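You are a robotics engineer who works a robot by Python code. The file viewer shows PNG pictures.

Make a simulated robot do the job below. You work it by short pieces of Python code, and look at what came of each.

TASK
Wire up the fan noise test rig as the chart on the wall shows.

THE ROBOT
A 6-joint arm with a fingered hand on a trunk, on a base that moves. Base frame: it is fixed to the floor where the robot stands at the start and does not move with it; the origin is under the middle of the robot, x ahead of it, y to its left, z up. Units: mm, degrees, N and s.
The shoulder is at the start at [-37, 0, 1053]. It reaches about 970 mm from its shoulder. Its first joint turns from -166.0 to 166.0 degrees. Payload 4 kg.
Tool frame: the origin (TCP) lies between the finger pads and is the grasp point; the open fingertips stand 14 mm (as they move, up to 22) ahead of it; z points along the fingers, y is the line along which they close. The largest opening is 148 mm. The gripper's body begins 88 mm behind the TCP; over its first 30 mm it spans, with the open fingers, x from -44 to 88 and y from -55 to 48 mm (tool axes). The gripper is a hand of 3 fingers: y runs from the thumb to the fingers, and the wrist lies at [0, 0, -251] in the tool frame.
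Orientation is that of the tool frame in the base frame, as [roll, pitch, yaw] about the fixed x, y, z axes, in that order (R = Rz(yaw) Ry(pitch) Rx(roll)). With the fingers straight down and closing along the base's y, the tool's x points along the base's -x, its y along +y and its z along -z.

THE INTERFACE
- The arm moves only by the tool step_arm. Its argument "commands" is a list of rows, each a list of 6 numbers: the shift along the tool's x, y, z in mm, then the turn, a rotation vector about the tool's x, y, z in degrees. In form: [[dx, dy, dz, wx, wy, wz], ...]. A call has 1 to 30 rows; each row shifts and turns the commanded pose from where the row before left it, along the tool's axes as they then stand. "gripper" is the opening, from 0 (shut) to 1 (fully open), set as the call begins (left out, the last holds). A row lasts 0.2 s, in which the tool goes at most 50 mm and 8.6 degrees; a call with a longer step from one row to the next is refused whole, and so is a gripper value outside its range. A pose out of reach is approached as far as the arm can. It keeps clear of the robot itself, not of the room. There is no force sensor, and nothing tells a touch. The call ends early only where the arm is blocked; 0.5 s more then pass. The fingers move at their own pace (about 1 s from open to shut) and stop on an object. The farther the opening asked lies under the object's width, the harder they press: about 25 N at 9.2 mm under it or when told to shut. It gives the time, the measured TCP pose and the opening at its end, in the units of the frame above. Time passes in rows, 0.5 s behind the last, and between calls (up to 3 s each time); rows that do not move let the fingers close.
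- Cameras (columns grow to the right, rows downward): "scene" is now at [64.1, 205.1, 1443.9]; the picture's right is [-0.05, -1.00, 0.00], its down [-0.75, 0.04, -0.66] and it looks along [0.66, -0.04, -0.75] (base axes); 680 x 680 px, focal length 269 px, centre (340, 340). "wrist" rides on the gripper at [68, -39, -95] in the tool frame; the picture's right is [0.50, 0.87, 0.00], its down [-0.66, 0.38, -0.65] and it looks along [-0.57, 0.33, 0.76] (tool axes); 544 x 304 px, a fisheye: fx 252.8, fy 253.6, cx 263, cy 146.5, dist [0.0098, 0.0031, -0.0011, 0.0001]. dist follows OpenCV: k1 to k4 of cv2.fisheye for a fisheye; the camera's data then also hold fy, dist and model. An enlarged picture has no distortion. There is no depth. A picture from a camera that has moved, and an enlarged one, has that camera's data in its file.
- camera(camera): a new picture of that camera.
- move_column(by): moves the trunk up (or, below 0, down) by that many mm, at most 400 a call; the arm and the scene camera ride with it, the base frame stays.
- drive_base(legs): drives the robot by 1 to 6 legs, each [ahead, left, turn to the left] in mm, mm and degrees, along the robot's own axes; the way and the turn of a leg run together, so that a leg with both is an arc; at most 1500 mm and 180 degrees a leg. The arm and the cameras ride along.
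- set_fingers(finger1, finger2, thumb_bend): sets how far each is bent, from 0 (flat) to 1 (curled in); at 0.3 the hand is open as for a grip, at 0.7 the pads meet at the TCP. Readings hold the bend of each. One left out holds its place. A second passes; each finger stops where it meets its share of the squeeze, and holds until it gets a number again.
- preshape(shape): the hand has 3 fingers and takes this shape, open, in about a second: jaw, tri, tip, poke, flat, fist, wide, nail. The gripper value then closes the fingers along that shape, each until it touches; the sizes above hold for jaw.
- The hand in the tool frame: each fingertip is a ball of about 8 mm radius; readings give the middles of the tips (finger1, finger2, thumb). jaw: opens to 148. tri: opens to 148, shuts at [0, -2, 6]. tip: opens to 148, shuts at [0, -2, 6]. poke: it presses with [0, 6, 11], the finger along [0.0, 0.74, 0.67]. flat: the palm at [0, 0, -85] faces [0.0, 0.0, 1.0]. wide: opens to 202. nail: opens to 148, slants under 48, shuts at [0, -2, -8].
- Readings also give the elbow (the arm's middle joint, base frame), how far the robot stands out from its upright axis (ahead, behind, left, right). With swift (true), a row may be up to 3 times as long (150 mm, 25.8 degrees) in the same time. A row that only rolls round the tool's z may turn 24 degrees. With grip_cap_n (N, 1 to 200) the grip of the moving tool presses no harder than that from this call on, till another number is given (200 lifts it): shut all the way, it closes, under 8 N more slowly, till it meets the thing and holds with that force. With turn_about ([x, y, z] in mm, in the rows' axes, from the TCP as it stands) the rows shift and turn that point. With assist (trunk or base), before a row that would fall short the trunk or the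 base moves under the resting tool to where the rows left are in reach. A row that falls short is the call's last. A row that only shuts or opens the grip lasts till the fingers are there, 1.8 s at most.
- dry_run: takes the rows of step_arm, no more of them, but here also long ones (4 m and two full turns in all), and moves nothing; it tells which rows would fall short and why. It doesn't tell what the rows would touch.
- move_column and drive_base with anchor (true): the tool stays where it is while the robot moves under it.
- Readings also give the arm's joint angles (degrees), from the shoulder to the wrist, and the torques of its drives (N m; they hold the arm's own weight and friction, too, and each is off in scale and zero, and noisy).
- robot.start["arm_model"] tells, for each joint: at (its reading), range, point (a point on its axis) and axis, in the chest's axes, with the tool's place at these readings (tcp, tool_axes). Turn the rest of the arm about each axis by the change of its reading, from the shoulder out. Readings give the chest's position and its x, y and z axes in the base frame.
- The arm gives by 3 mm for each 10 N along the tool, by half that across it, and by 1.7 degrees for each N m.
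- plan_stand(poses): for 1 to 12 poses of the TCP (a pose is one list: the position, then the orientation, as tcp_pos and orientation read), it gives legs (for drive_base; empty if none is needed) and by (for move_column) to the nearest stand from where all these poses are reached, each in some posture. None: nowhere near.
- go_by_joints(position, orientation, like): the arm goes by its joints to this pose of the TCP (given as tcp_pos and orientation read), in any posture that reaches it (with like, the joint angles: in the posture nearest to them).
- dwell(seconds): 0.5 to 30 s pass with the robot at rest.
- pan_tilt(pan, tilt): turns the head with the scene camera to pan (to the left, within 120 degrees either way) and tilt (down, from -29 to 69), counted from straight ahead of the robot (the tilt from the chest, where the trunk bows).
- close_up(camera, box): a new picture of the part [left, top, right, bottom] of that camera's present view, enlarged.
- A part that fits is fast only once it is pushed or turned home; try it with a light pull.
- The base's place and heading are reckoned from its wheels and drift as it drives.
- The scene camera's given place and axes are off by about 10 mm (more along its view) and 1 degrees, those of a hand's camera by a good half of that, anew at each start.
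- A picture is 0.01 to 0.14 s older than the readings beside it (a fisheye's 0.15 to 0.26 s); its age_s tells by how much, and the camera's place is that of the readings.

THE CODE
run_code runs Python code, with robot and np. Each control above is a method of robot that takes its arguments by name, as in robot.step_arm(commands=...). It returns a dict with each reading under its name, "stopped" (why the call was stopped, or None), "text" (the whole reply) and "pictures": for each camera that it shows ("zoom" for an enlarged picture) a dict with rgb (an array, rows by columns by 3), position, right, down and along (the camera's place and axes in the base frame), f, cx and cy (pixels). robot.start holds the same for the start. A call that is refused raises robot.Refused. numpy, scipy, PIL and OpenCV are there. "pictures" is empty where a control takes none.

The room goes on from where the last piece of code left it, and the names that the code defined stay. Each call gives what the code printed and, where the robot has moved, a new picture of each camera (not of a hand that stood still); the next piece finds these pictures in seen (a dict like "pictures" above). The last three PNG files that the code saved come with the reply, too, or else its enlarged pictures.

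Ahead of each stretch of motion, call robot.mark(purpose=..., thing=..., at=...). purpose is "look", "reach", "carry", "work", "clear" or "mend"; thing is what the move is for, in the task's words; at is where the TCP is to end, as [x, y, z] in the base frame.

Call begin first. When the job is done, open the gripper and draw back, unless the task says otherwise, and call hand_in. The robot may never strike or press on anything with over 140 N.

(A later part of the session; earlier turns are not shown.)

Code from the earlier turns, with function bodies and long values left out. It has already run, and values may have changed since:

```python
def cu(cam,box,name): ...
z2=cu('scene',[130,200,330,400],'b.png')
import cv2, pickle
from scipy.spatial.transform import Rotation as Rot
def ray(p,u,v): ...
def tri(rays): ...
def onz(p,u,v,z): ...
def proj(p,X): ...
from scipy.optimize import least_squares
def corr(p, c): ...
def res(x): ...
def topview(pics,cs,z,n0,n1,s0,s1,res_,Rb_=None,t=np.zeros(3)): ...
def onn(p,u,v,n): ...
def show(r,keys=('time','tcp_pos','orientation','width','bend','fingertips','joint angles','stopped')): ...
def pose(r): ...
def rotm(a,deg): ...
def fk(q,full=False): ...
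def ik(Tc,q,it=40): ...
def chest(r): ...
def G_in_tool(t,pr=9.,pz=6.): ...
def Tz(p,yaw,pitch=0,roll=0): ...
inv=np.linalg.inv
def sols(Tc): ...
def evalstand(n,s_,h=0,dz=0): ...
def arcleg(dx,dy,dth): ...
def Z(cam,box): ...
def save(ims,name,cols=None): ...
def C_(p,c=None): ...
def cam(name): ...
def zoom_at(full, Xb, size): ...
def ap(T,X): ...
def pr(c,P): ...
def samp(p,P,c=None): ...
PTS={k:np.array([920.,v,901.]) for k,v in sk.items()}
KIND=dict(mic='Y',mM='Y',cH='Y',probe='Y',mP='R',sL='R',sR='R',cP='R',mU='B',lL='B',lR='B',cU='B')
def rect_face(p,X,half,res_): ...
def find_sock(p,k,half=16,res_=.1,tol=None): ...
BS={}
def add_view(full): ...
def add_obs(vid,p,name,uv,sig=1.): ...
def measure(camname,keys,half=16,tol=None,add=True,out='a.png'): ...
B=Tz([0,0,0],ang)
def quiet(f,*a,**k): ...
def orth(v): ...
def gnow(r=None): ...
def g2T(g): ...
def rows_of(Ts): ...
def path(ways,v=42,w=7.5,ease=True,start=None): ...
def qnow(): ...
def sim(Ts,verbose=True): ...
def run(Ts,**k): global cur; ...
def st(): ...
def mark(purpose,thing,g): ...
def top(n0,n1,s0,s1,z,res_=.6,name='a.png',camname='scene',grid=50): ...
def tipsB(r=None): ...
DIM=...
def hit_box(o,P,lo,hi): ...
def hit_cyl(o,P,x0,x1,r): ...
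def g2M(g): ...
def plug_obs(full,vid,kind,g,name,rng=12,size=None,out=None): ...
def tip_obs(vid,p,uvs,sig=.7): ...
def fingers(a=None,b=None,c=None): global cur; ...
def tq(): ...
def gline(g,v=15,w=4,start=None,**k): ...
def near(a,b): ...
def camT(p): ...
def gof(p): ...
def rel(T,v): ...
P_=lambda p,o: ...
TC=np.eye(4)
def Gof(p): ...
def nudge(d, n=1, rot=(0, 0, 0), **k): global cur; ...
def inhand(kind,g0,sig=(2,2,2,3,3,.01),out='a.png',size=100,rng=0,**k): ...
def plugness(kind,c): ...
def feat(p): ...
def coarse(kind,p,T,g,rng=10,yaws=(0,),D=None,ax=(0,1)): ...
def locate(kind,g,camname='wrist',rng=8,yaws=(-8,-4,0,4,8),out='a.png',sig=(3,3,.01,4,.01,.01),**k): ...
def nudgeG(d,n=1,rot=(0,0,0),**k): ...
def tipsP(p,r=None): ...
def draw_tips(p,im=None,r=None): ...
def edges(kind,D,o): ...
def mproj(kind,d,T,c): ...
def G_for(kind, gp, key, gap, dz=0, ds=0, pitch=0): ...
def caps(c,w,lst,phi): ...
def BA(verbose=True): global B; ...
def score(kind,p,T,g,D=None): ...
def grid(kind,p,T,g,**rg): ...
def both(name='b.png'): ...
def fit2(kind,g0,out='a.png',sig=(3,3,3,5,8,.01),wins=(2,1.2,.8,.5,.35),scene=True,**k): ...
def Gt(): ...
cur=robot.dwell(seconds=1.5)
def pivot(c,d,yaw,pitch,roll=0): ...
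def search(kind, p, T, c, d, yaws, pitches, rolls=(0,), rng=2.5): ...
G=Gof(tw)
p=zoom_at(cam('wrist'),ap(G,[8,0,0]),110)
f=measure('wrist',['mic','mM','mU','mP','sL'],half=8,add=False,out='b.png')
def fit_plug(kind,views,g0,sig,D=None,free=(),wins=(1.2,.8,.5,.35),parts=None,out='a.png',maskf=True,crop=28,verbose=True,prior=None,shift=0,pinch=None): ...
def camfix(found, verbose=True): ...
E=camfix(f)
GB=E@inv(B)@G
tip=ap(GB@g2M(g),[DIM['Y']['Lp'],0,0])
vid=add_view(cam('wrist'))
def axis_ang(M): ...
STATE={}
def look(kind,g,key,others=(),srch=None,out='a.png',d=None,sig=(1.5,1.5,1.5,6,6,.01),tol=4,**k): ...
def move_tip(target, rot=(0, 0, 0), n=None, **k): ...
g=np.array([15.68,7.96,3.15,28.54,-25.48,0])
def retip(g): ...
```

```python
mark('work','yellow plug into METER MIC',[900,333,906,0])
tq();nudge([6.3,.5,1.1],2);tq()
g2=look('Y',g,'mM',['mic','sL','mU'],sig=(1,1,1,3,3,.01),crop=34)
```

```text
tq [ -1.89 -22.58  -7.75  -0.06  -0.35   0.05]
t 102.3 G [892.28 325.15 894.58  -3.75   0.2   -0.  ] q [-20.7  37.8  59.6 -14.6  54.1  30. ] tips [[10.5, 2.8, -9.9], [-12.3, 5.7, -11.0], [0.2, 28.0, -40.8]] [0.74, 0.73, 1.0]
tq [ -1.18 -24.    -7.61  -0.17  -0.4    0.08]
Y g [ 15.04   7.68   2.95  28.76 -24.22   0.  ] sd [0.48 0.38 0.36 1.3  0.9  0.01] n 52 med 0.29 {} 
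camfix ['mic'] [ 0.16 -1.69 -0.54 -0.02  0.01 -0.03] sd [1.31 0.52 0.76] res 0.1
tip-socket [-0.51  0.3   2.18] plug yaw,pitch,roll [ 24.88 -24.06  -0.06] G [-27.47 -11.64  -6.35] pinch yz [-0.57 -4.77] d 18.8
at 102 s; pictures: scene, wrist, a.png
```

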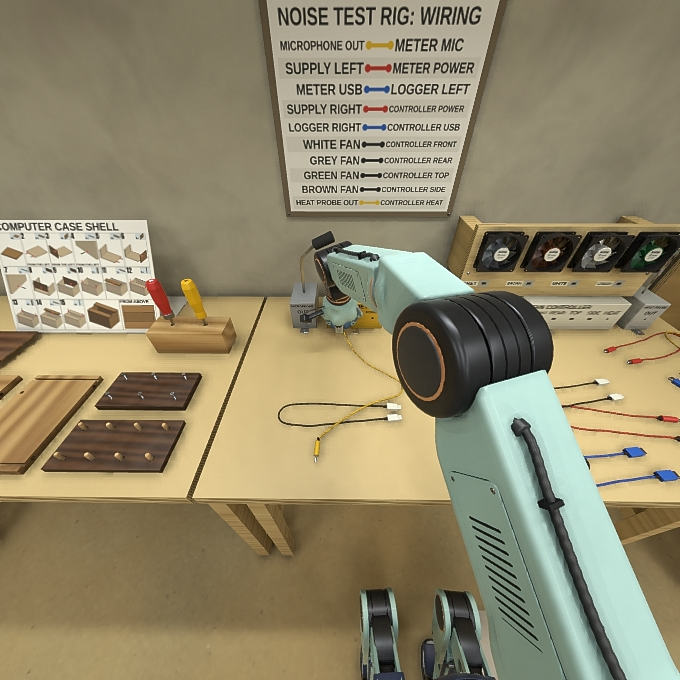

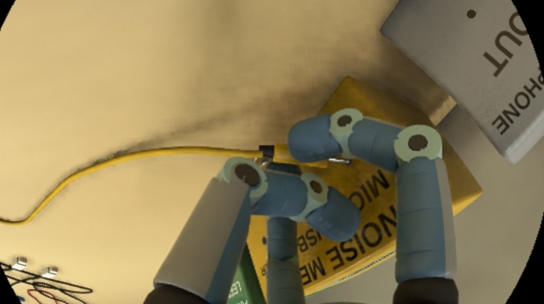

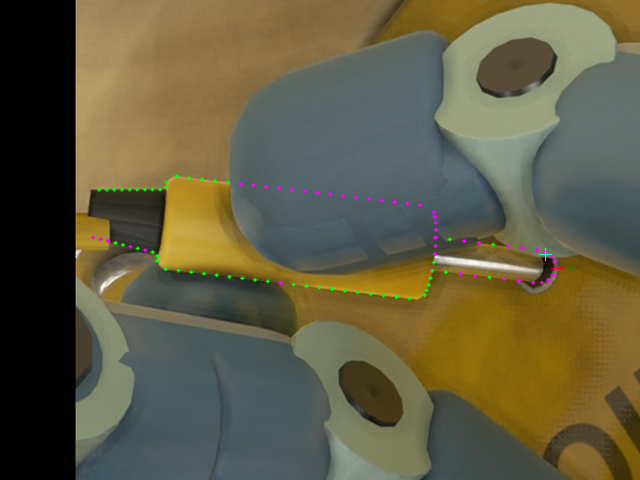

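```python
def nudges(ds,rots=None,**k):
    # cumulative shifts (bench axes) and turns about the pinch, one row each
    T=pose(cur);Gp=(T@Gt())[:3,3];Ts=[T]
    for i,d in enumerate(ds):
        R=Rot.from_rotvec(B[:3,:3]@np.radians(rots[i] if rots is not None else (0,0,0))).as_matrix();E=np.eye(4);E[:3,:3]=R;E[:3,3]=Gp-R@Gp+B[:3,:3]@np.array(d,float);Ts.append(E@T)
    return run(Ts,**k)
fr=np.array([.125,.25,.375,.5,.625,.75,.875,1.]);dn=np.interp(fr,[0,.25,.5,.75,1],[0,-.8,-1.1,0,1.5])
nudges(np.c_[dn,11.6*fr,13.2*fr],np.c_[0*fr,-2*fr,3.7*fr]);tq()
g=look('Y',np.array([19.,0,-5.2,3,-3,0]),'mM',['mic','sL','mU','mP'],srch=12,crop=34)
```

```text
t 104.2 G [894.22 336.36 906.15  -0.15  -1.7    0.  ] q [-21.6  36.6  60.3 -14.8  52.3  27.3] tips [[10.4, 4.0, -10.2], [-12.3, 4.5, -11.1], [0.2, 28.0, -40.8]] [0.74, 0.73, 1.0]
tq [ -2.02 -23.69  -8.9   -0.16  -0.84   0.09]
Y g [14.18  3.15 -2.19 11.17  0.47  0.  ] sd [0.38 0.29 0.26 0.61 0.5  0.01] n 47 med 0.48 {} 
camfix ['mic'] [ 0.34 -4.09 -0.4  -0.03  0.   -0.05] sd [1.3  0.48 0.84] res 0.1
tip-socket [2.41 5.33 5.74] plug yaw,pitch,roll [11.07 -1.26 -0.47] G [-25.38  -0.44   7.19] pinch yz [ 0.35 -2.07] d 14.5
at 104 s; pictures: scene, wrist, a.png
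```

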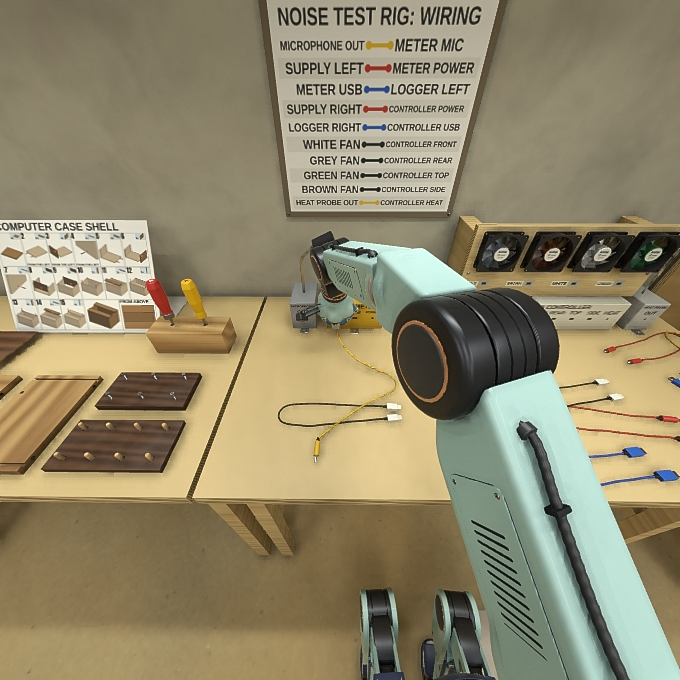

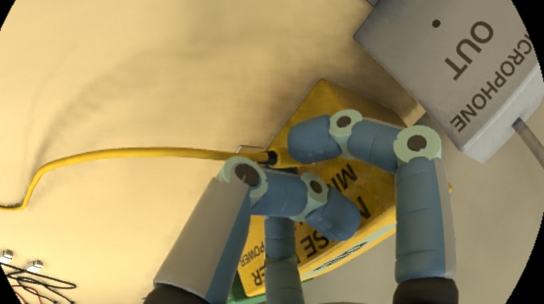

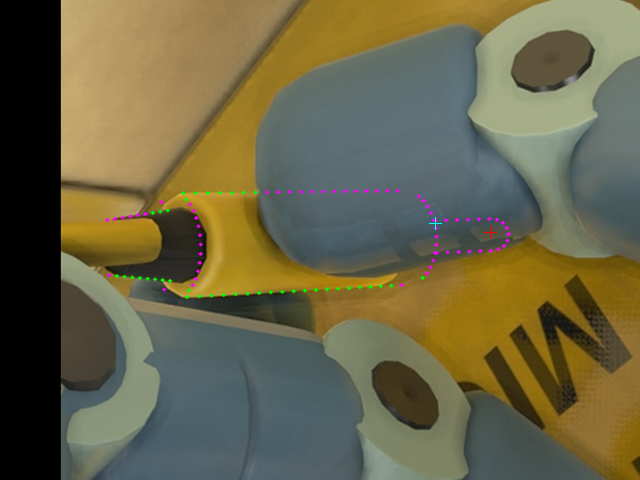

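```python
RES=.2
def face_grid(n,s0,s1,z0,z1,res_=RES):
    a,b=np.meshgrid(s1-(np.arange(round((s1-s0)/res_))+.5)*res_,z1-(np.arange(round((z1-z0)/res_))+.5)*res_);return np.stack([np.full_like(a,n),a,b],-1)
def gray(im):return np.log(im.astype('f4').sum(2)+40)
REF={}
def make_ref(name,p,Bv,keys,s0,s1,z0,z1):
    global B
    Bs=B;B=Bv;d=[]
    for k in keys:
        f,_=find_sock(p,k,10,tol=6)
        if f:d.append(np.r_[PTS[k][1],(f['X']-PTS[k])[1:]])
    B=Bs;d=np.array(d);S=PTS[keys[0]];P=face_grid(S[0],S[1]+s0,S[1]+s1,S[2]+z0,S[2]+z1);Q=P.copy()
    for i in(1,2):Q[...,i]+=np.polyval(np.polyfit(d[:,0],d[:,i],1),P[...,1]) if len(d)>2 else d[:,i].mean()
    im=samp(p,ap(Bv,Q));print(name,d[:,1:].round(2).tolist())
    g=cv2.GaussianBlur(gray(im),(0,0),2);ev=cv2.cornerMinEigenVal(g,61,5);pts=[];ev[:45]=0;ev[-45:]=0;ev[:,:45]=0;ev[:,-45:]=0;m0=ev.max()
    while ev.max()>.12*m0:
        y,x=np.unravel_index(ev.argmax(),ev.shape);pts.append((x,y));ev[max(0,y-45):y+45,max(0,x-50):x+50]=0
    REF[name]=dict(im=im,g=g,key=keys[0],rel=P-S,pts=pts);return im
B0=Tz(BS[0][:3],BS[0][3])
ims=[make_ref('mic',z2,B0,['mic'],-31,31,-12,49),make_ref('meter',z2,B0,['mM','mU','mP'],-124,24,-12,49),make_ref('supply',z2,B0,['sL','sR'],-74,24,-12,49),make_ref('logger',z2,B0,['lL','lR'],-74,24,-12,49)]
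def labels(full,E=None,names=None,srch=7,h=40,maxd=330,minc=.8):
    E=np.eye(4) if E is None else E;T=B@inv(E);out={};o=ap(inv(B),full['position']);cf=C_(full)
    for nm,R in REF.items():
        if names and nm not in names:continue
        for x,y in R['pts']:
            X=R['rel'][y,x]+PTS[R['key']];dist=np.linalg.norm(X-o)
            if dist>maxd:continue
            uv=proj(cf,ap(T,X))
            if not(8<uv[0]<536 and 8<uv[1]<296):continue
            p=next((q for q in full.setdefault('Z',[]) if np.all(np.abs(pr(C_(q),ap(T,X))-272)<272-15*q['f']/dist)),None)
            if p is None:
                p=zoom_at(full,ap(T,X),130)
                if p is None:continue
                full['Z'].append(p)
            m=h+int(srch/RES);P=face_grid(X[0],X[1]-(m+.5)*RES,X[1]+(m+.5)*RES,X[2]-(m+.5)*RES,X[2]+(m+.5)*RES)
            g=cv2.GaussianBlur(gray(samp(p,ap(T,P))),(0,0),R.get('blur',3.5));c=cv2.matchTemplate(g,R['g'][y-h:y+h+1,x-h:x+h+1],cv2.TM_CCOEFF_NORMED);j,i=np.unravel_index(c.argmax(),c.shape)
            if c[j,i]<minc or min(i,j)==0 or max(i,j)==len(c)-1:continue
            di=i+.5*(c[j,i-1]-c[j,i+1])/(c[j,i-1]-2*c[j,i]+c[j,i+1])-(m-h);dj=j+.5*(c[j-1,i]-c[j+1,i])/(c[j-1,i]-2*c[j,i]+c[j+1,i])-(m-h)
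            out[(nm,x,y)]=(p,pr(C_(p),ap(T,X-[0,di*RES,dj*RES])),X,c[j,i])
    return out
def camfix(found,verbose=True):
    ks=list(found);cs_=[C_(found[k][0]) for k in ks];Bi=inv(B);o=ap(Bi,cs_[0]['position'])
    ds=np.array([Bi[:3,:3]@ray(c,*found[k][1])[1] for k,c in zip(ks,cs_)]);X=np.array([PTS[k] if k in PTS else found[k][2] for k in ks]);sg=np.array([.07 if k in PTS else .2 for k in ks])
    def f(x):
        v=X-o-x[:3];return np.r_[(np.cross(ds@Rot.from_rotvec(np.radians(x[3:])).as_matrix().T,v)/np.hypot(sg,np.linalg.norm(v,axis=1)*3e-4)[:,None]).ravel(),x[:3]/2.5,x[3:]/.2]
    s=least_squares(f,np.zeros(6),loss='soft_l1',f_scale=1);s=least_squares(f,s.x,loss='cauchy',f_scale=2.5);x=s.x;R=Rot.from_rotvec(np.radians(x[3:])).as_matrix();E=np.eye(4);E[:3,:3]=R;E[:3,3]=o+x[:3]-R@o
    e=np.linalg.norm(s.fun[:-6].reshape(-1,3),axis=1)
    if verbose:print('camfix',[k for k in ks if k in PTS],'+',len(ks),x,'sd',np.sqrt(np.diag(np.linalg.pinv(s.jac.T@s.jac)))[:3],'res',np.sort(e).round(1)[[len(e)//2,-1]],'out',(e>4).sum())
    return E
full=cam('wrist');L_=labels(full);print([(k,round(v[3],2)) for k,v in L_.items()])
fd=dict(STATE['fd']);fd.update(L_);E=camfix(fd);print((E@inv(B)@Gof(full))[:3,3]-PTS['mM'])
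for nm in REF:
    for x,y in REF[nm]['pts']:cv2.circle(REF[nm]['im'],(int(x),int(y)),6,(0,255,0) if (nm,x,y) in L_ else (255,0,255),2)
save(np.hstack([cv2.resize(R['im'],None,fx=.7,fy=.7) for R in REF.values()]),'a.png')
```

```text
mic [[-0.56, 0.25]]
meter [[-0.51, 0.24], [-0.46, 0.26], [-0.32, 0.25]]
supply [[-0.17, 0.25], [-0.15, 0.3]]
logger [[-0.2, 0.26], [-0.18, 0.22]]
[(('mic', np.int64(116), np.int64(141)), np.float32(0.97)), (('mic', np.int64(182), np.int64(142)), np.float32(0.97)), (('mic', np.int64(82), np.int64(45)), np.float32(0.89)), (('mic', np.int64(146), np.int64(45)), np.float32(0.96)), (('mic', np.int64(243), np.int64(45)), np.float32(0.95)), (('mic', np.int64(232), np.int64(141)), np.float32(0.98)), (('mic', np.int64(145), np.int64(256)), np.float32(0.98)), (('mic', np.int64(171), np.int64(96)), np.float32(0.97)), (('mic', np.int64(65), np.int64(141)), np.float32(0.98)), (('mic', np.int64(120), np.int64(95)), np.float32(0.97)), (('mic', np.int64(113), np.int64(186)), np.float32(0.97)), (('mic', np.int64(186), np.int64(187)), np.float32(0.98)), (('meter', np.int64(636), np.int64(46)), np.float32(0.96)), (('meter', np.int64(553), np.int64(142)), np.float32(0.81)), (('meter', np.int64(603), np.int64(142)), np.float32(0.95)), (('meter', np.int64(83), np.int64(142)), np.float32(0.86)), (('meter', np.int64(594), np.int64(91)), np.float32(0.87)), (('meter', np.int64(644), np.int64(95)), np.float32(0.95))]
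camfix ['mic'] + 19 [ 2.21 -3.14 -1.89  0.01 -0.07 -0.29] sd [0.3  0.29 0.36] res [0.4 1. ] out 0
[-23.72   0.18   5.77]
at 104 s; pictures: a.png
```

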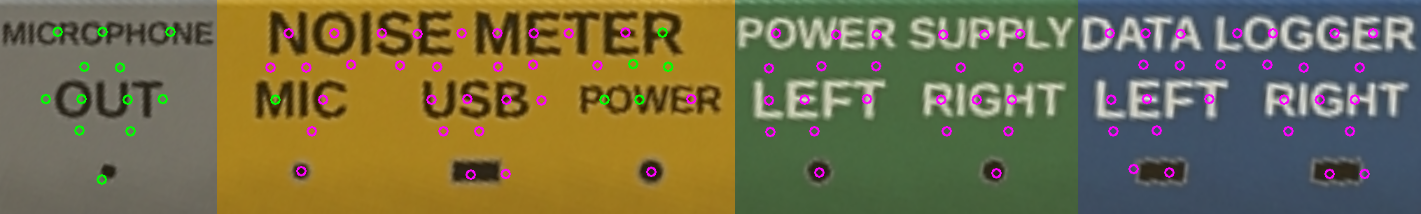

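```python
def locE(key,others=(),verbose=True):
    full=cam('wrist');fd=quiet(measure,'wrist',[key,*others],half=10,add=False,out=None,tol=8);fd.update(labels(full))
    return full,(camfix(fd,verbose) if fd else np.eye(4)),fd
def depth(key,full=None,E=None,gaps=np.arange(-1,15,.5),out='a.png',sig=(3,.6,.6,4,4,.01),**k):
    kind=KIND[key]
    if full is None:full,E,_=locE(key)
    T=B@inv(E)@Tz(PTS[key],0);p=zoom_at(full,ap(T,[-18,0,0]),115);best=(-1,None)
    for gp in gaps:
        for yw in(-6,-3,0,3,6):
            for pt in(-6,-3,0,3,6):
                g=np.array([0,0,0,yw,pt,0.]);g[:3]=-g2M(g)[:3,0]*gp;uv,nr,V,sc,part=mproj(kind,DIM[kind],T@g2M(g),C_(p));V&=np.isin(part,(0,4) if kind in'YR' else (0,2,4));F=feat(p)
                S=lambda A,o:cv2.remap(A,*(uv[V]+o*nr[V]-.5).astype('f4').T[:,None],1)[0]
                s_=(np.sqrt(np.linalg.norm(S(F,.4*sc)-S(F,-.4*sc),axis=1))*(1-S(p['fing'],-.8*sc))).mean()
                if s_>best[0]:best=(s_,g)
    g=best[1];g,D,ims=fit_plug(kind,[(p,T)],g,sig,prior=[g[0],0,0,0,0,0],out=out,wins=(.9,.6,.4,.3),parts=(0,2,4),**k)
    GB=E@inv(B)@Gof(full);print('gap',round(-g[0],2),'G',GB[:3,3]-PTS[key]);STATE.update(GB=GB,gap=-g[0],key=key,gs=g);return -g[0]
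depth('mM',full,E)
```

```text
Y g [-10.15  -0.55   1.32   0.7    6.29   0.  ] sd [0.46 0.44 0.31 1.1  0.81 0.01] n 54 med 0.4 {} 
gap 10.15 G [-23.72   0.18   5.77]
at 104 s; pictures: a.png
```

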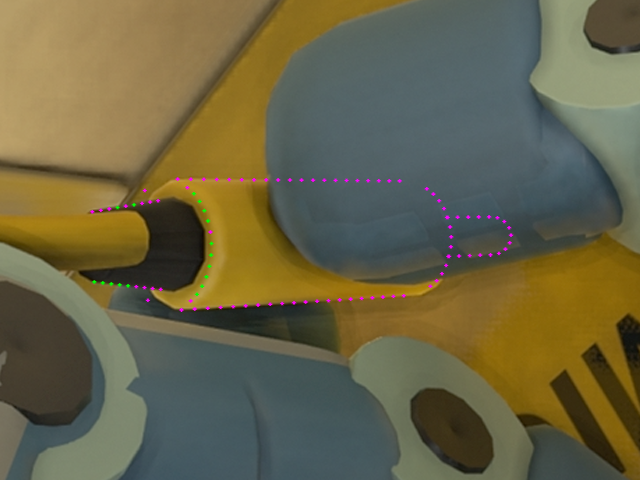

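```python
nudge([0,-.3,-2.8],1,(0,-6,0),grip_cap_n=25);tq()
fingers(.97,None,.97);tq()
depth('mM',out='b.png')
nudge([4,0,0],3);tq()
depth('mM')
```

```text
t 104.9 G [894.39 336.08 904.18  -0.15  -7.7   -0.  ] q [-22.2  33.4  68.6 -20.7  42.5  33. ] tips [[10.4, 4.0, -10.2], [-12.3, 4.5, -11.1], [-0.3, 27.2, -39.1]] [0.74, 0.73, 1.0]
tq [ -1.54 -23.46  -8.53  -0.34  -0.89   0.06]
t 105.8 G [894.19 335.85 904.68  -0.13  -7.7   -0.1 ] q [-22.2  33.4  68.6 -20.7  42.6  32.9] tips [[8.8, 2.2, -6.8], [-10.7, 2.4, -6.8], [0.2, 28.2, -38.3]] [0.74, 0.73, 1.0]
tips in G [[-2.5, 8.8, -4.3], [-2.3, -10.7, -4.2], [11.2, 0.2, 34.2]]
tq [ -1.14 -21.84  -7.84  -0.22  -0.61   0.07]
camfix [] + 19 [ 2.64 -0.33  0.22  0.02  0.02 -0.26] sd [0.24 0.27 0.39] res [0.4 2.3] out 0
Y g [-9.13  0.97 -0.42 -4.67 -3.18  0.  ] sd [0.48 0.34 0.23 0.34 0.37 0.01] n 40 med 0.59 {} 
gap 9.13 G [-23.2    0.61   4.02]
t 106.8 G [897.18 336.62 904.28  -0.13  -7.4   -0.1 ] q [-22.1  34.   67.7 -20.5  42.9  32.7] tips [[8.6, 1.3, -6.8], [-10.9, 1.0, -7.8], [0.2, 28.2, -38.3]] [0.74, 0.73, 1.0]
tq [ -0.66 -22.02  -9.27  -0.38  -1.18   0.02]
camfix [] + 19 [ 2.48 -0.15 -0.59 -0.01  0.03 -0.26] sd [0.25 0.29 0.39] res [0.3 0.8] out 0
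Y g [-10.78   0.86  -1.31  -3.96  -5.91   0.  ] sd [0.45 0.31 0.22 0.42 0.47 0.01] n 50 med 1.53 {} 
gap 10.78 G [-21.43   1.19   2.94]
at 107 s; pictures: scene, wrist, b.png, a.png
```

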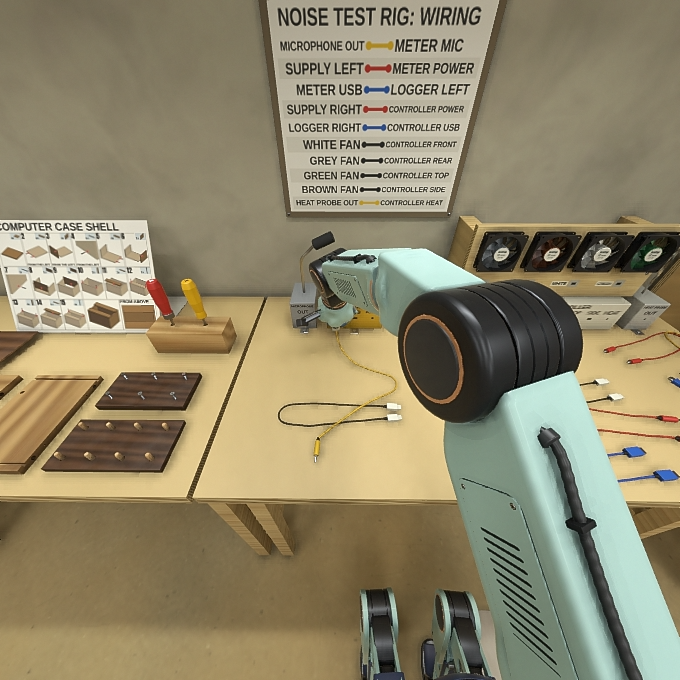

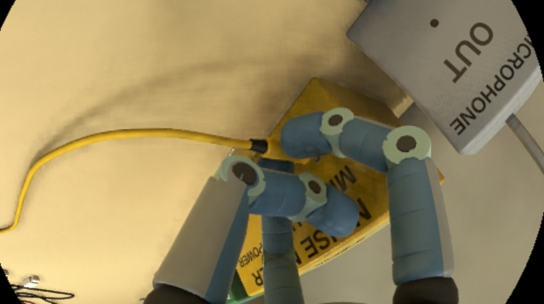

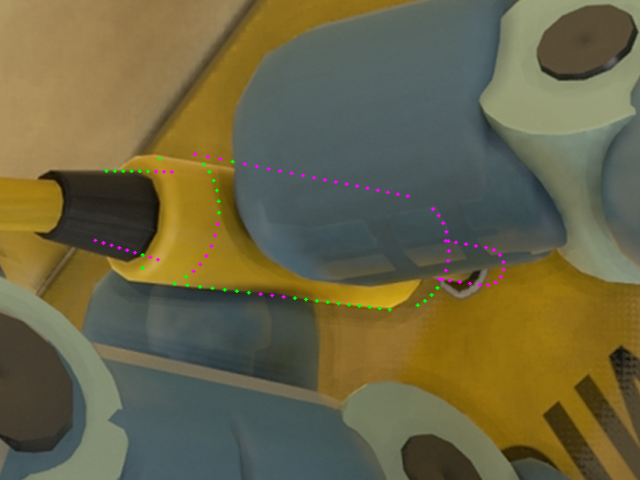

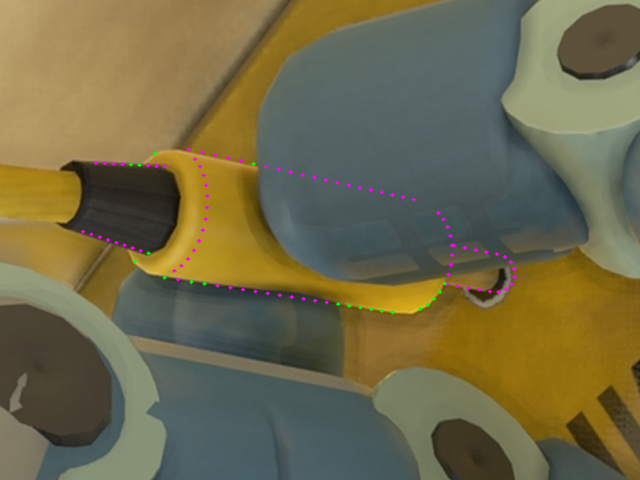

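```python
full,E,fd=locE('mM');T=B@inv(E)@Tz(PTS['mM'],0);p=zoom_at(full,ap(T,[-22,0,0]),120)
res_=[]
for gp in(10,11.5,13):
  for yw,pt in((0,-8),(-6,-4),(4,-12),(-8,0)):
    g0=np.array([0,0,0,yw,pt,0.]);g0[:3]=-g2M(g0)[:3,0]*gp
    g1,D,ims=fit_plug('Y',[(p,T)],g0,(3,3,3,8,8,.01),out=None,wins=(2,1.2,.7,.4,.3),parts=(0,2,4),verbose=False);res_.append((score('Y',p,T,g1),g1,ims[0]))
res_.sort(key=lambda a:-a[0])
for s_,g1,_ in res_[:5]:print(round(s_,2),g1,'tip',ap(g2M(g1),[13.8,0,0]))
save(res_[0][2],'a.png')
z=zoom_at(full,ap(T,[-5,0,0]),55);save(cv2.resize((255*(z['rgb']/255.)**.7).astype('u1'),(800,800),interpolation=cv2.INTER_CUBIC),'b.png')
print(ap(inv(T)@camT(full)@inv(TC),np.array(cur['fingertips'])))
```

```text
camfix [] + 19 [ 2.47 -0.15 -0.59 -0.01  0.03 -0.26] sd [0.25 0.29 0.39] res [0.3 0.8] out 0
7.02 [-10.14   0.69  -1.42   0.06 -10.05   0.  ] tip [3.45 0.71 0.99]
7.02 [-10.11   0.68  -1.42   0.11 -10.11   0.  ] tip [3.47 0.71 1.  ]
7.02 [-10.2    0.73  -1.38   0.03 -10.03   0.  ] tip [3.39 0.74 1.02]
6.79 [ -9.98   0.77  -1.37   2.07 -12.03   0.  ] tip [3.5  1.25 1.5 ]
6.75 [-10.34   0.68  -1.46  -2.44  -7.45   0.  ] tip [3.34 0.09 0.33]
[[-24.05   9.8   -2.1 ]
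 [-24.91  -9.7   -1.32]
 [-14.92   1.4   38.31]]
at 107 s; pictures: a.png, b.png
```

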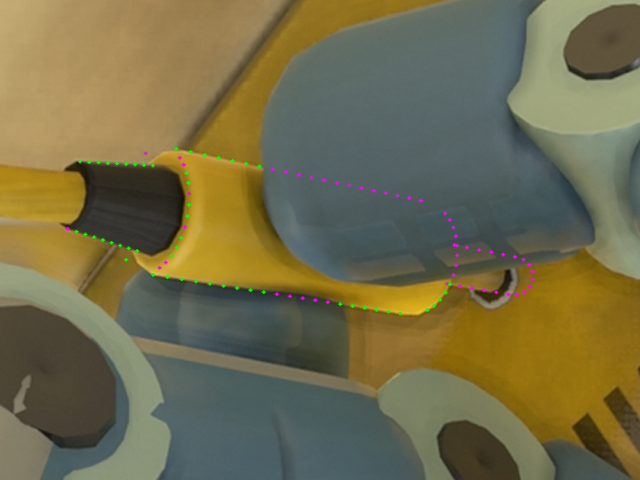

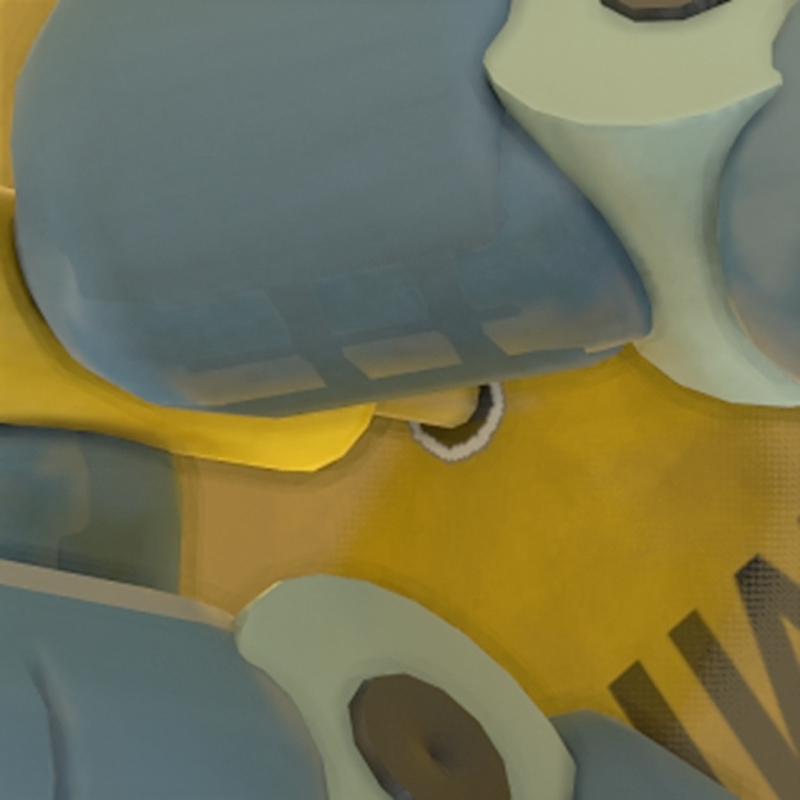

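```python
def depth(key,g0=None,out='a.png',verbose=True):
    kind=KIND[key];full,E,fd=locE(key,verbose=False);T=B@inv(E)@Tz(PTS[key],0);p=zoom_at(full,ap(T,[-20,0,0]),125);Lp=DIM[kind]['Lp'];cand=[]
    for gp in np.arange(0,Lp+1,.75):
        for yw in(-8,-4,0,4,8):
            for pt in(-12,-8,-4,0,4,8,12):
                g=np.array([0,0,0,yw,pt,0.]);g[:3]=-g2M(g)[:3,0]*gp;uv,nr,V,sc,part=mproj(kind,DIM[kind],T@g2M(g),C_(p));V&=np.isin(part,(0,2,4));F=feat(p)
                S=lambda A,o:cv2.remap(A,*(uv[V]+o*nr[V]-.5).astype('f4').T[:,None],1)[0]
                cand.append(((np.sqrt(np.linalg.norm(S(F,.6*sc)-S(F,-.6*sc),axis=1))*(1-S(p['fing'],-.9*sc))).mean(),g))
    cand.sort(key=lambda a:-a[0]);res_=[]
    for _,g in cand[:4]:
        g1,D,ims=fit_plug(kind,[(p,T)],g,(3,1,1,6,6,4 if kind in'BK' else .01),out=None,wins=(1.6,1.,.6,.35),parts=(0,2,4),verbose=False);res_.append((score(kind,p,T,g1),g1,ims[0]))
    s_,g,im=max(res_,key=lambda a:a[0]);tips=ap(inv(T)@camT(full)@inv(TC),np.array(cur['fingertips']))
    if out:save(im,out)
    GB=E@inv(B)@Gof(full);STATE.update(GB=GB,gap=-g[0],key=key,gs=g)
    print('gap',round(-g[0],2),'g',g,'score',round(s_,1),'G',GB[:3,3]-PTS[key],'tips',tips[:2].round(1).tolist(),'nlab',len(fd));return -g[0]
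nudges([[0,-.2,1.4],[0,-.4,2.8],[0,-.5,4.2]]);tq()
depth('mM')
```

```text
t 107.7 G [896.73 336.23 907.18  -0.25  -7.4    0.  ] q [-22.1  33.8  67.5 -20.3  43.4  32.4] tips [[9.3, 0.6, -6.5], [-11.5, 1.2, -6.9], [0.2, 28.2, -38.3]] [0.74, 0.73, 1.0]
tq [ -1.12 -23.08  -9.42  -0.32  -0.98   0.  ]
gap 9.15 g [-9.15  0.17 -0.83  1.03 -5.87  0.  ] score 6.3 G [-20.69   0.78   5.11] tips [[-23.8, 10.1, -0.5], [-23.6, -10.7, 0.2]] nlab 17
at 108 s; pictures: scene, wrist, a.png
```

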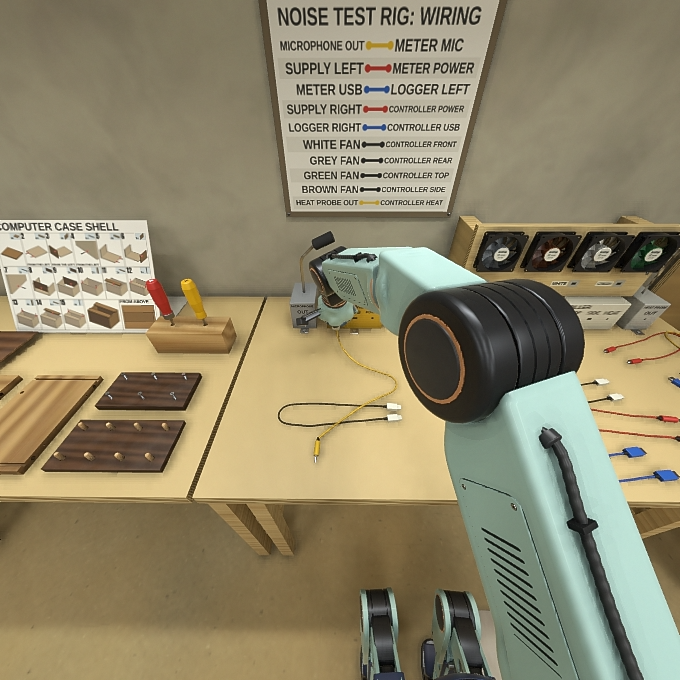

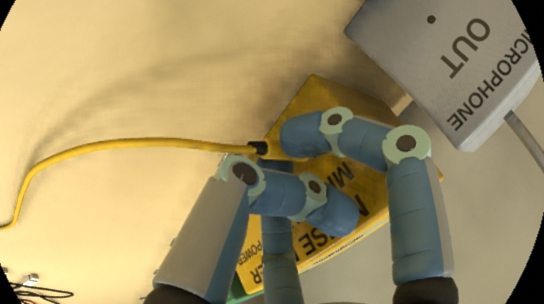

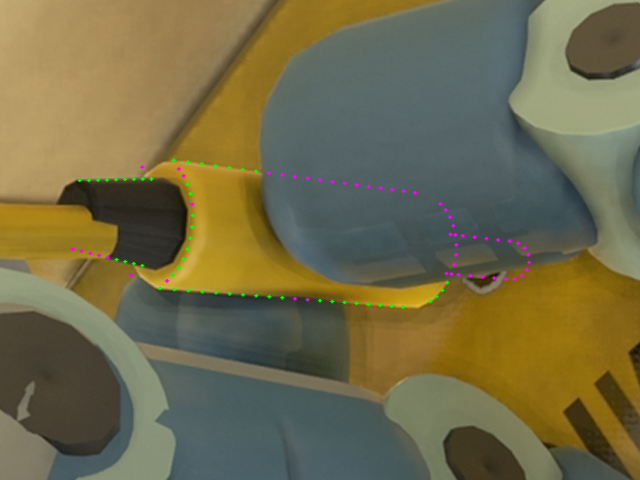

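```python
nudges([[0,0,1.],[.5,0,2.2],[2,0,2.4],[3.5,0,2.4],[5,0,2.4]],[[0,-2,0],[0,-4,0],[0,-5,0],[0,-6,0],[0,-6,0]]);tq()
depth('mM')
```

```text
t 109.0 G [900.33 334.61 910.19  -0.07 -13.5    0.1 ] q [-22.5  31.5  73.7 -28.   35.   39.8] tips [[8.4, -1.0, -6.6], [-11.3, 0.1, -8.6], [0.2, 28.2, -38.3]] [0.74, 0.73, 1.0]
tq [ -0.37 -24.62 -10.54  -0.81  -1.68   0.06]
gap 6.22 g [-6.22 -0.18  0.77  3.15  1.18  0.  ] score 5.6 G [-17.68  -0.49   9.07] tips [[-21.6, 7.9, 2.4], [-21.9, -11.8, 4.6]] nlab 15
at 109 s; pictures: scene, wrist, a.png
```

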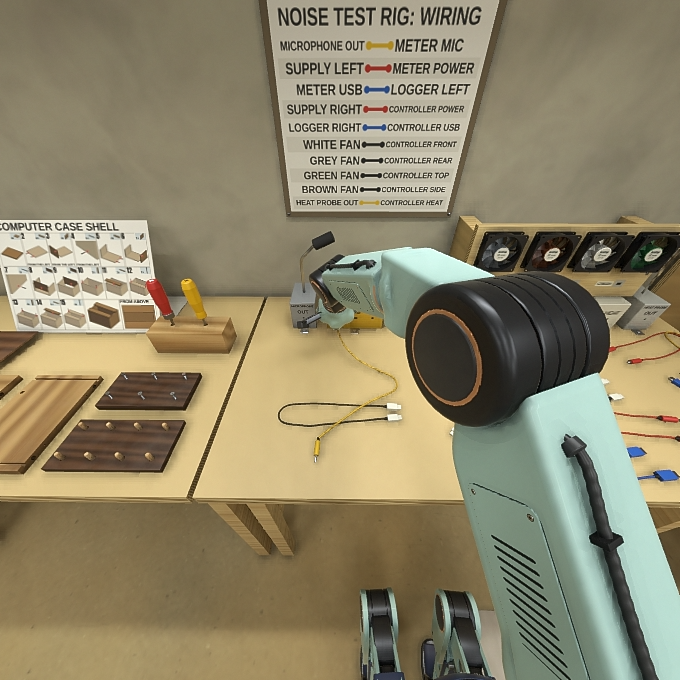

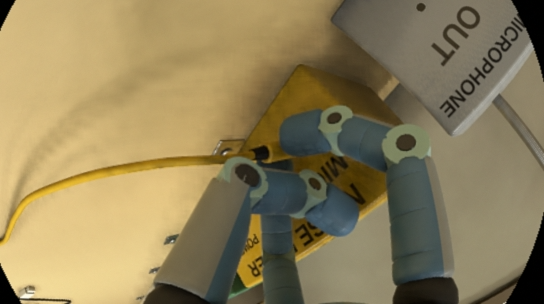

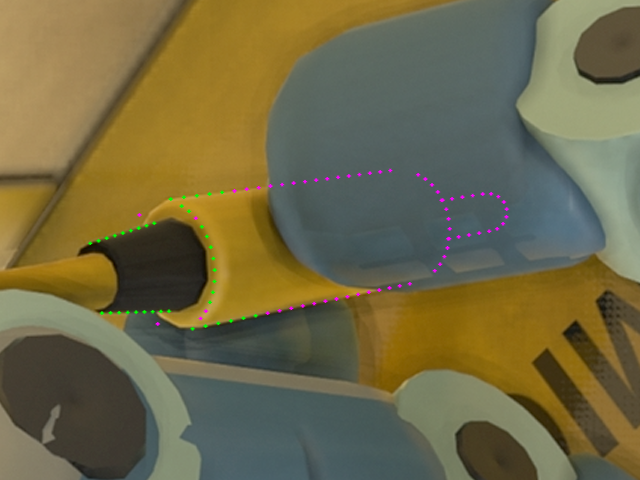

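```python
nudges([[1.5,.3,-.3],[3.5,.6,-.5],[5.5,.8,-.7],[7,.8,-.7]],[[0,-1,0],[0,-2,0],[0,-3,0],[0,-3,0]]);tq()
depth('mM')
```

```text
t 110.0 G [908.01 335.53 909.55  -0.25 -16.4   -0.  ] q [-22.8  31.7  74.8 -32.9  32.   44.4] tips [[9.6, -2.3, -7.4], [-11.7, -0.5, -8.1], [0.2, 28.2, -38.3]] [0.75, 0.73, 1.0]
tq [ -0.04 -23.66 -11.58  -0.89  -1.89   0.04]
gap 5.08 g [-5.08  0.19  0.75  1.15  0.95  0.  ] score 5.9 G [-11.53   0.72   8.99] tips [[-16.6, 10.3, 2.0], [-15.7, -11.0, 3.6]] nlab 14
at 110 s; pictures: scene, wrist, a.png
```

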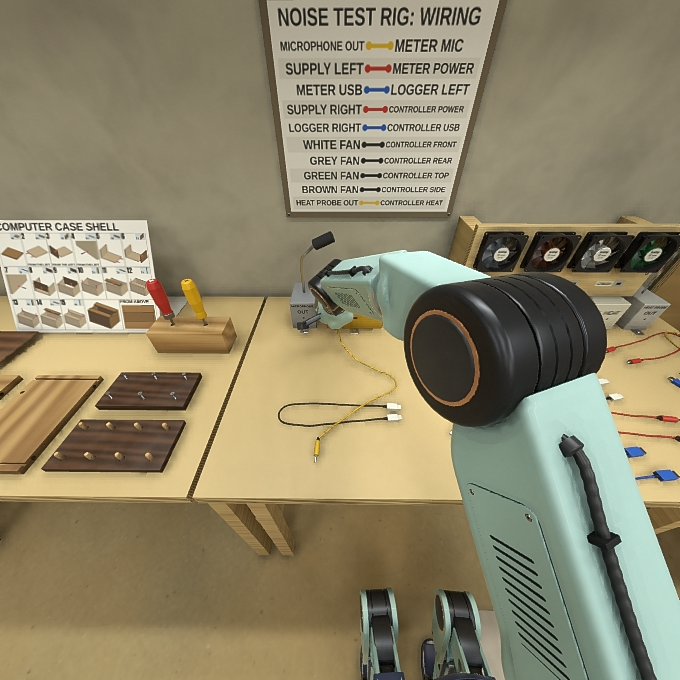

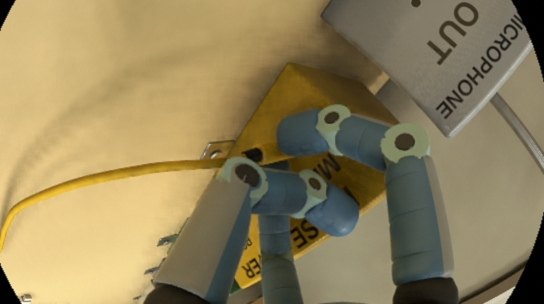

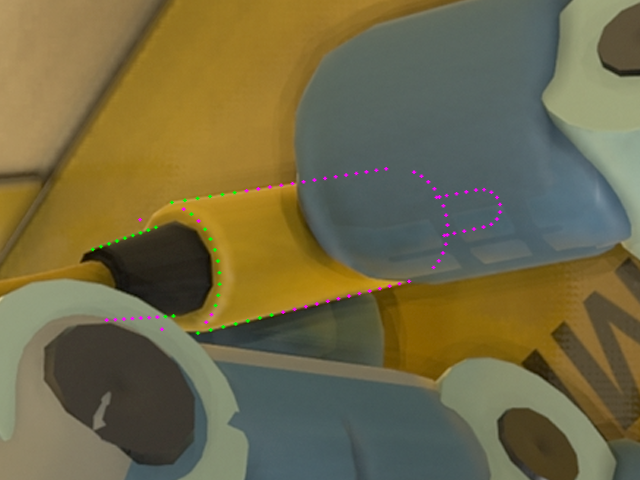

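```python
nudge([-3,0,0],1,grip_cap_n=4);tq()
fingers(.97,None,.97);tq()
depth('mM')
```

```text
t 110.6 G [906.75 335.87 909.45  -0.25 -16.4   -0.  ] q [-22.8  31.4  75.2 -33.2  31.8  44.7] tips [[9.6, -2.3, -7.4], [-11.8, 0.5, -8.0], [0.0, 26.6, -37.8]] [0.74, 0.73, 0.99]
tq [ -0.74 -23.34 -10.    -0.47  -1.03   0.02]
t 111.5 G [906.75 335.87 909.45  -0.15 -16.4   -0.  ] q [-22.8  31.4  75.2 -33.2  31.8  44.7] tips [[9.6, -2.3, -7.4], [-11.8, 0.5, -8.0], [0.1, 28.2, -41.0]] [0.74, 0.73, 1.0]
tips in G [[-6.9, 9.6, -5.3], [-4.5, -11.8, -3.8], [10.3, 0.1, 36.7]]
tq [ -0.94 -23.61  -9.62  -0.52  -1.03   0.05]
gap 5.49 g [-5.49 -0.06  0.78  1.44  1.73  0.  ] score 5.8 G [-11.15   0.2    9.05] tips [[-16.2, 9.8, 2.0], [-14.5, -11.6, 4.2]] nlab 14
at 112 s; pictures: scene, wrist, a.png
```

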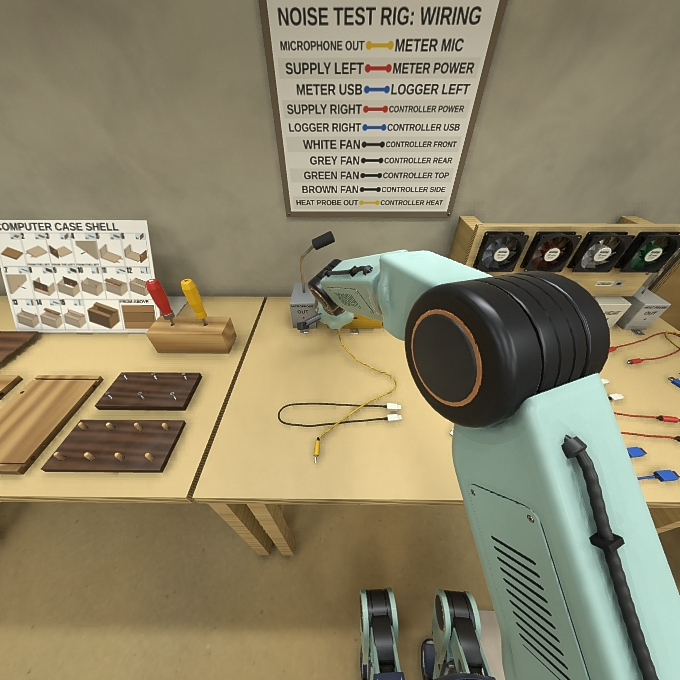

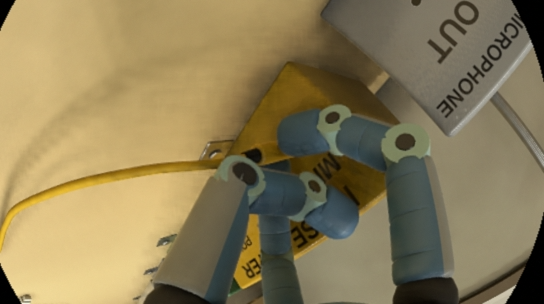

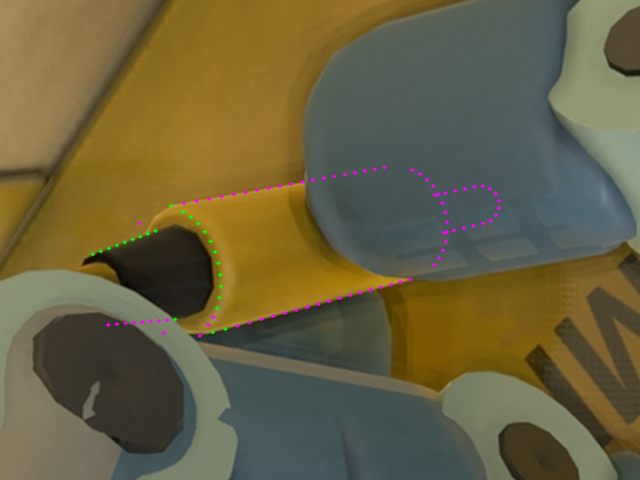

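```python
import inspect
st()
print(cur['text'])
```

```text
t 111.5 G [906.75 335.87 909.45  -0.15 -16.4   -0.  ] q [-22.8  31.4  75.2 -33.2  31.8  44.7] tips [[9.6, -2.3, -7.4], [-11.8, 0.5, -8.0], [0.1, 28.2, -41.0]] [0.74, 0.73, 1.0]
time: 111.5
tcp_pos: [745.9, 614.5, 897.8]
orientation: [143.6, 0.0, 109.3]
width: 29.5
shape: fingers
bend: [0.74, 0.73, 1.0]
fingertips: [[9.6, -2.3, -7.4], [-11.8, 0.5, -8.0], [0.1, 28.2, -41.0]]
joint angles: [-22.8, 31.4, 0.0, 75.2, -33.2, 31.8, 44.7]
joint torques: [-0.94, -23.61, 0.22, -9.62, -0.52, -1.03, 0.05]
elbow: [369.2, 343.6, 1227.4]
trunk travel left (down, up): [-124.0, 192.0]
robot x, y, heading: [179.7, 181.8, 19.0]
stands out: [691.0, 317.0, 335.0, 260.0]
chest position: [119.1, 161.9, 980.6]
chest axes: [[0.924, 0.3225, -0.2055], [-0.3295, 0.9442, -0.0001], [0.194, 0.0678, 0.9787]]
head pan, tilt: [0.0, 42.0]
at 112 s; pictures: none, as the robot has not moved
```

```python
depth('mM',out='a.png')
w=cam('wrist');s=cam('scene')
save(w['rgb'],'b.png')
p=zoom_at(s,ap(B,PTS['mM']+[-40,0,0]),115);save(p['rgb'],'c.png')
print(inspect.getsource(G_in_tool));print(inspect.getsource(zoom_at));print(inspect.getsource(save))
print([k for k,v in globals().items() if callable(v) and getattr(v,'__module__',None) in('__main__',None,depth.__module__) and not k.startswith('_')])
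```

```text
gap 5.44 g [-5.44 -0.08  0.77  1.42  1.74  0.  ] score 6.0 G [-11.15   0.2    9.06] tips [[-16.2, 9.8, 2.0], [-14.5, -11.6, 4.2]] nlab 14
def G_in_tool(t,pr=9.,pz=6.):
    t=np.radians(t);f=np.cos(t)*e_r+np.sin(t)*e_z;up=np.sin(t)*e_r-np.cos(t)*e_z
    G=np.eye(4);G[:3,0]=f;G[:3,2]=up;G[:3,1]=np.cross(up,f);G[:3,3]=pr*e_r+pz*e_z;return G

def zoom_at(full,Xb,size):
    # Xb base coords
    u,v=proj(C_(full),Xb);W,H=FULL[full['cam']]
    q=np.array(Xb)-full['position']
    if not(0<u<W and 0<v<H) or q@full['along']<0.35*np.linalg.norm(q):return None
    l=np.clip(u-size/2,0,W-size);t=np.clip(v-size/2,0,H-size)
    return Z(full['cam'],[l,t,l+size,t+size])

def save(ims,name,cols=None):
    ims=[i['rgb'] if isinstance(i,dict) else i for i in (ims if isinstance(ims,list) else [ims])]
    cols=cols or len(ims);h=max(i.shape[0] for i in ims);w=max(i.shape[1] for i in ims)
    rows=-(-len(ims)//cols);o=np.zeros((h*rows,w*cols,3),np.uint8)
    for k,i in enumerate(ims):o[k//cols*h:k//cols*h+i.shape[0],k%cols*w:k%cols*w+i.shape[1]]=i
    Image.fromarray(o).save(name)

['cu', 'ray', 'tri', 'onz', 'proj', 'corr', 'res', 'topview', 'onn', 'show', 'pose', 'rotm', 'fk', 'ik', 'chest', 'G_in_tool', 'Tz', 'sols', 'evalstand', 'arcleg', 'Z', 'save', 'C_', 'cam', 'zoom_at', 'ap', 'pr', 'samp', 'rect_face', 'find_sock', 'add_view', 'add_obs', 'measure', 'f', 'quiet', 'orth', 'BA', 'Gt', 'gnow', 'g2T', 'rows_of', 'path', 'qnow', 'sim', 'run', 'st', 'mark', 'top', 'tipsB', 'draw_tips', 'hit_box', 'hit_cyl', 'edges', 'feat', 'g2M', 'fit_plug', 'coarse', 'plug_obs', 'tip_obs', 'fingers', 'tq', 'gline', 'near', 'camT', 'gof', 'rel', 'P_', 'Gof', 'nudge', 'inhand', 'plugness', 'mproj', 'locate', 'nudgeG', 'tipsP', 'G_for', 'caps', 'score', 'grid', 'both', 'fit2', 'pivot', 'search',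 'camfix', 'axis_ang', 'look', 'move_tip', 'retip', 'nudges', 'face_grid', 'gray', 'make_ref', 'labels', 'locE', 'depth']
at 112 s; pictures: a.png, b.png, c.png
```

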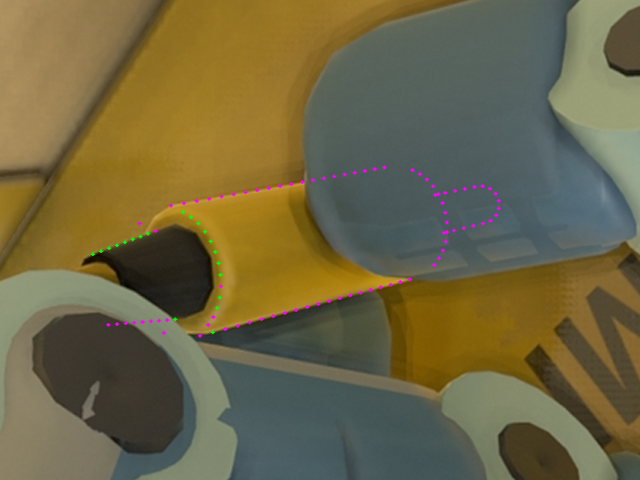

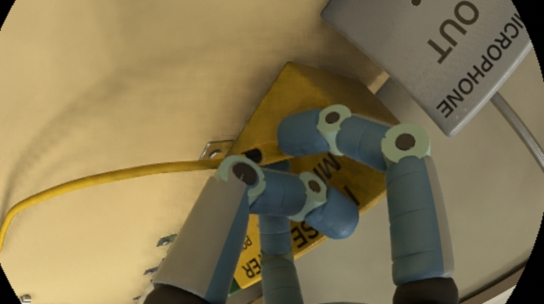

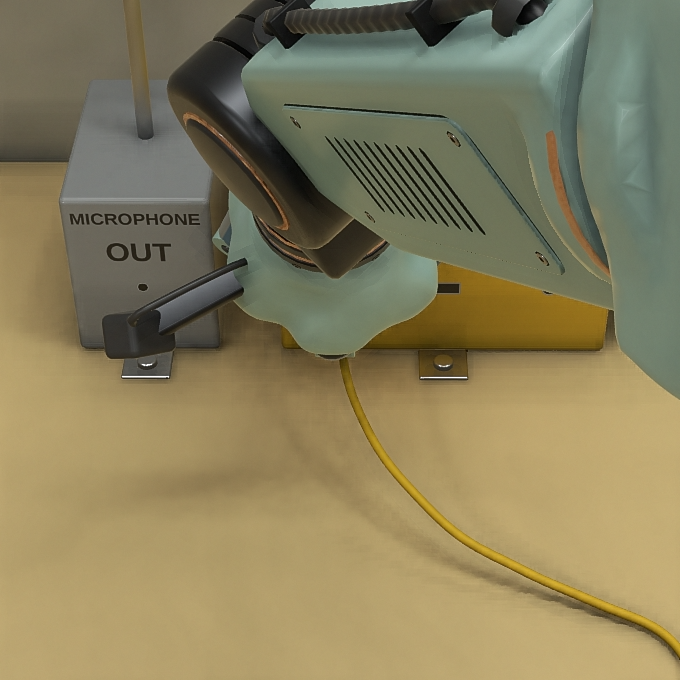

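```python
import time
g0=gnow();off=g0[:3]-STATE['GB'][:3,3];print(off)
S=PTS['mM']+off
W=[np.r_[g0[:3]+[-6,0,18],0,-15,0],np.r_[S+[-31,0,26],0,-10,0],np.r_[S+[-41,0,21],0,-4,0],np.r_[S+[-44,0,16.3],0,0,0]]
mark('work','yellow plug into NOISE METER MIC',W[-1])
run([pose(cur)]+[g2T(g) for g in W],gripper=0.12,grip_cap_n=25)
fingers(.63,1.0,.63)
depth('mM',out='a.png')
```

```text
[-2.15  2.56 -0.45]
t 112.8 G [873.26 336.74 916.59   0.25  -0.1    0.2 ] q [-22.   33.4  64.3 -14.   53.   27.1] tips [[15.4, 9.0, -7.9], [-15.3, 7.9, -8.5], [-0.3, -15.8, -8.9]] [0.71, 0.7, 0.59]
t 114.1 G [873.68 336.79 917.     0.25  -0.2    0.2 ] q [-22.   33.4  64.1 -14.   53.   27.1] tips [[16.9, 8.9, 3.9], [-16.6, 9.1, 4.2], [-0.1, 27.2, -37.8]] [0.65, 0.65, 1.0]
tips in G [[7.5, 16.9, -12.1], [7.8, -16.6, -12.3], [10.4, -0.1, 33.4]]
gap 3.81 g [-3.81 -0.57 -0.41  2.54 -2.66  0.  ] score 6.0 G [-43.47   0.82  16.35] tips [[-35.9, 17.7, 4.3], [-35.7, -15.8, 4.1]] nlab 26
at 114 s; pictures: scene, wrist, a.png
```

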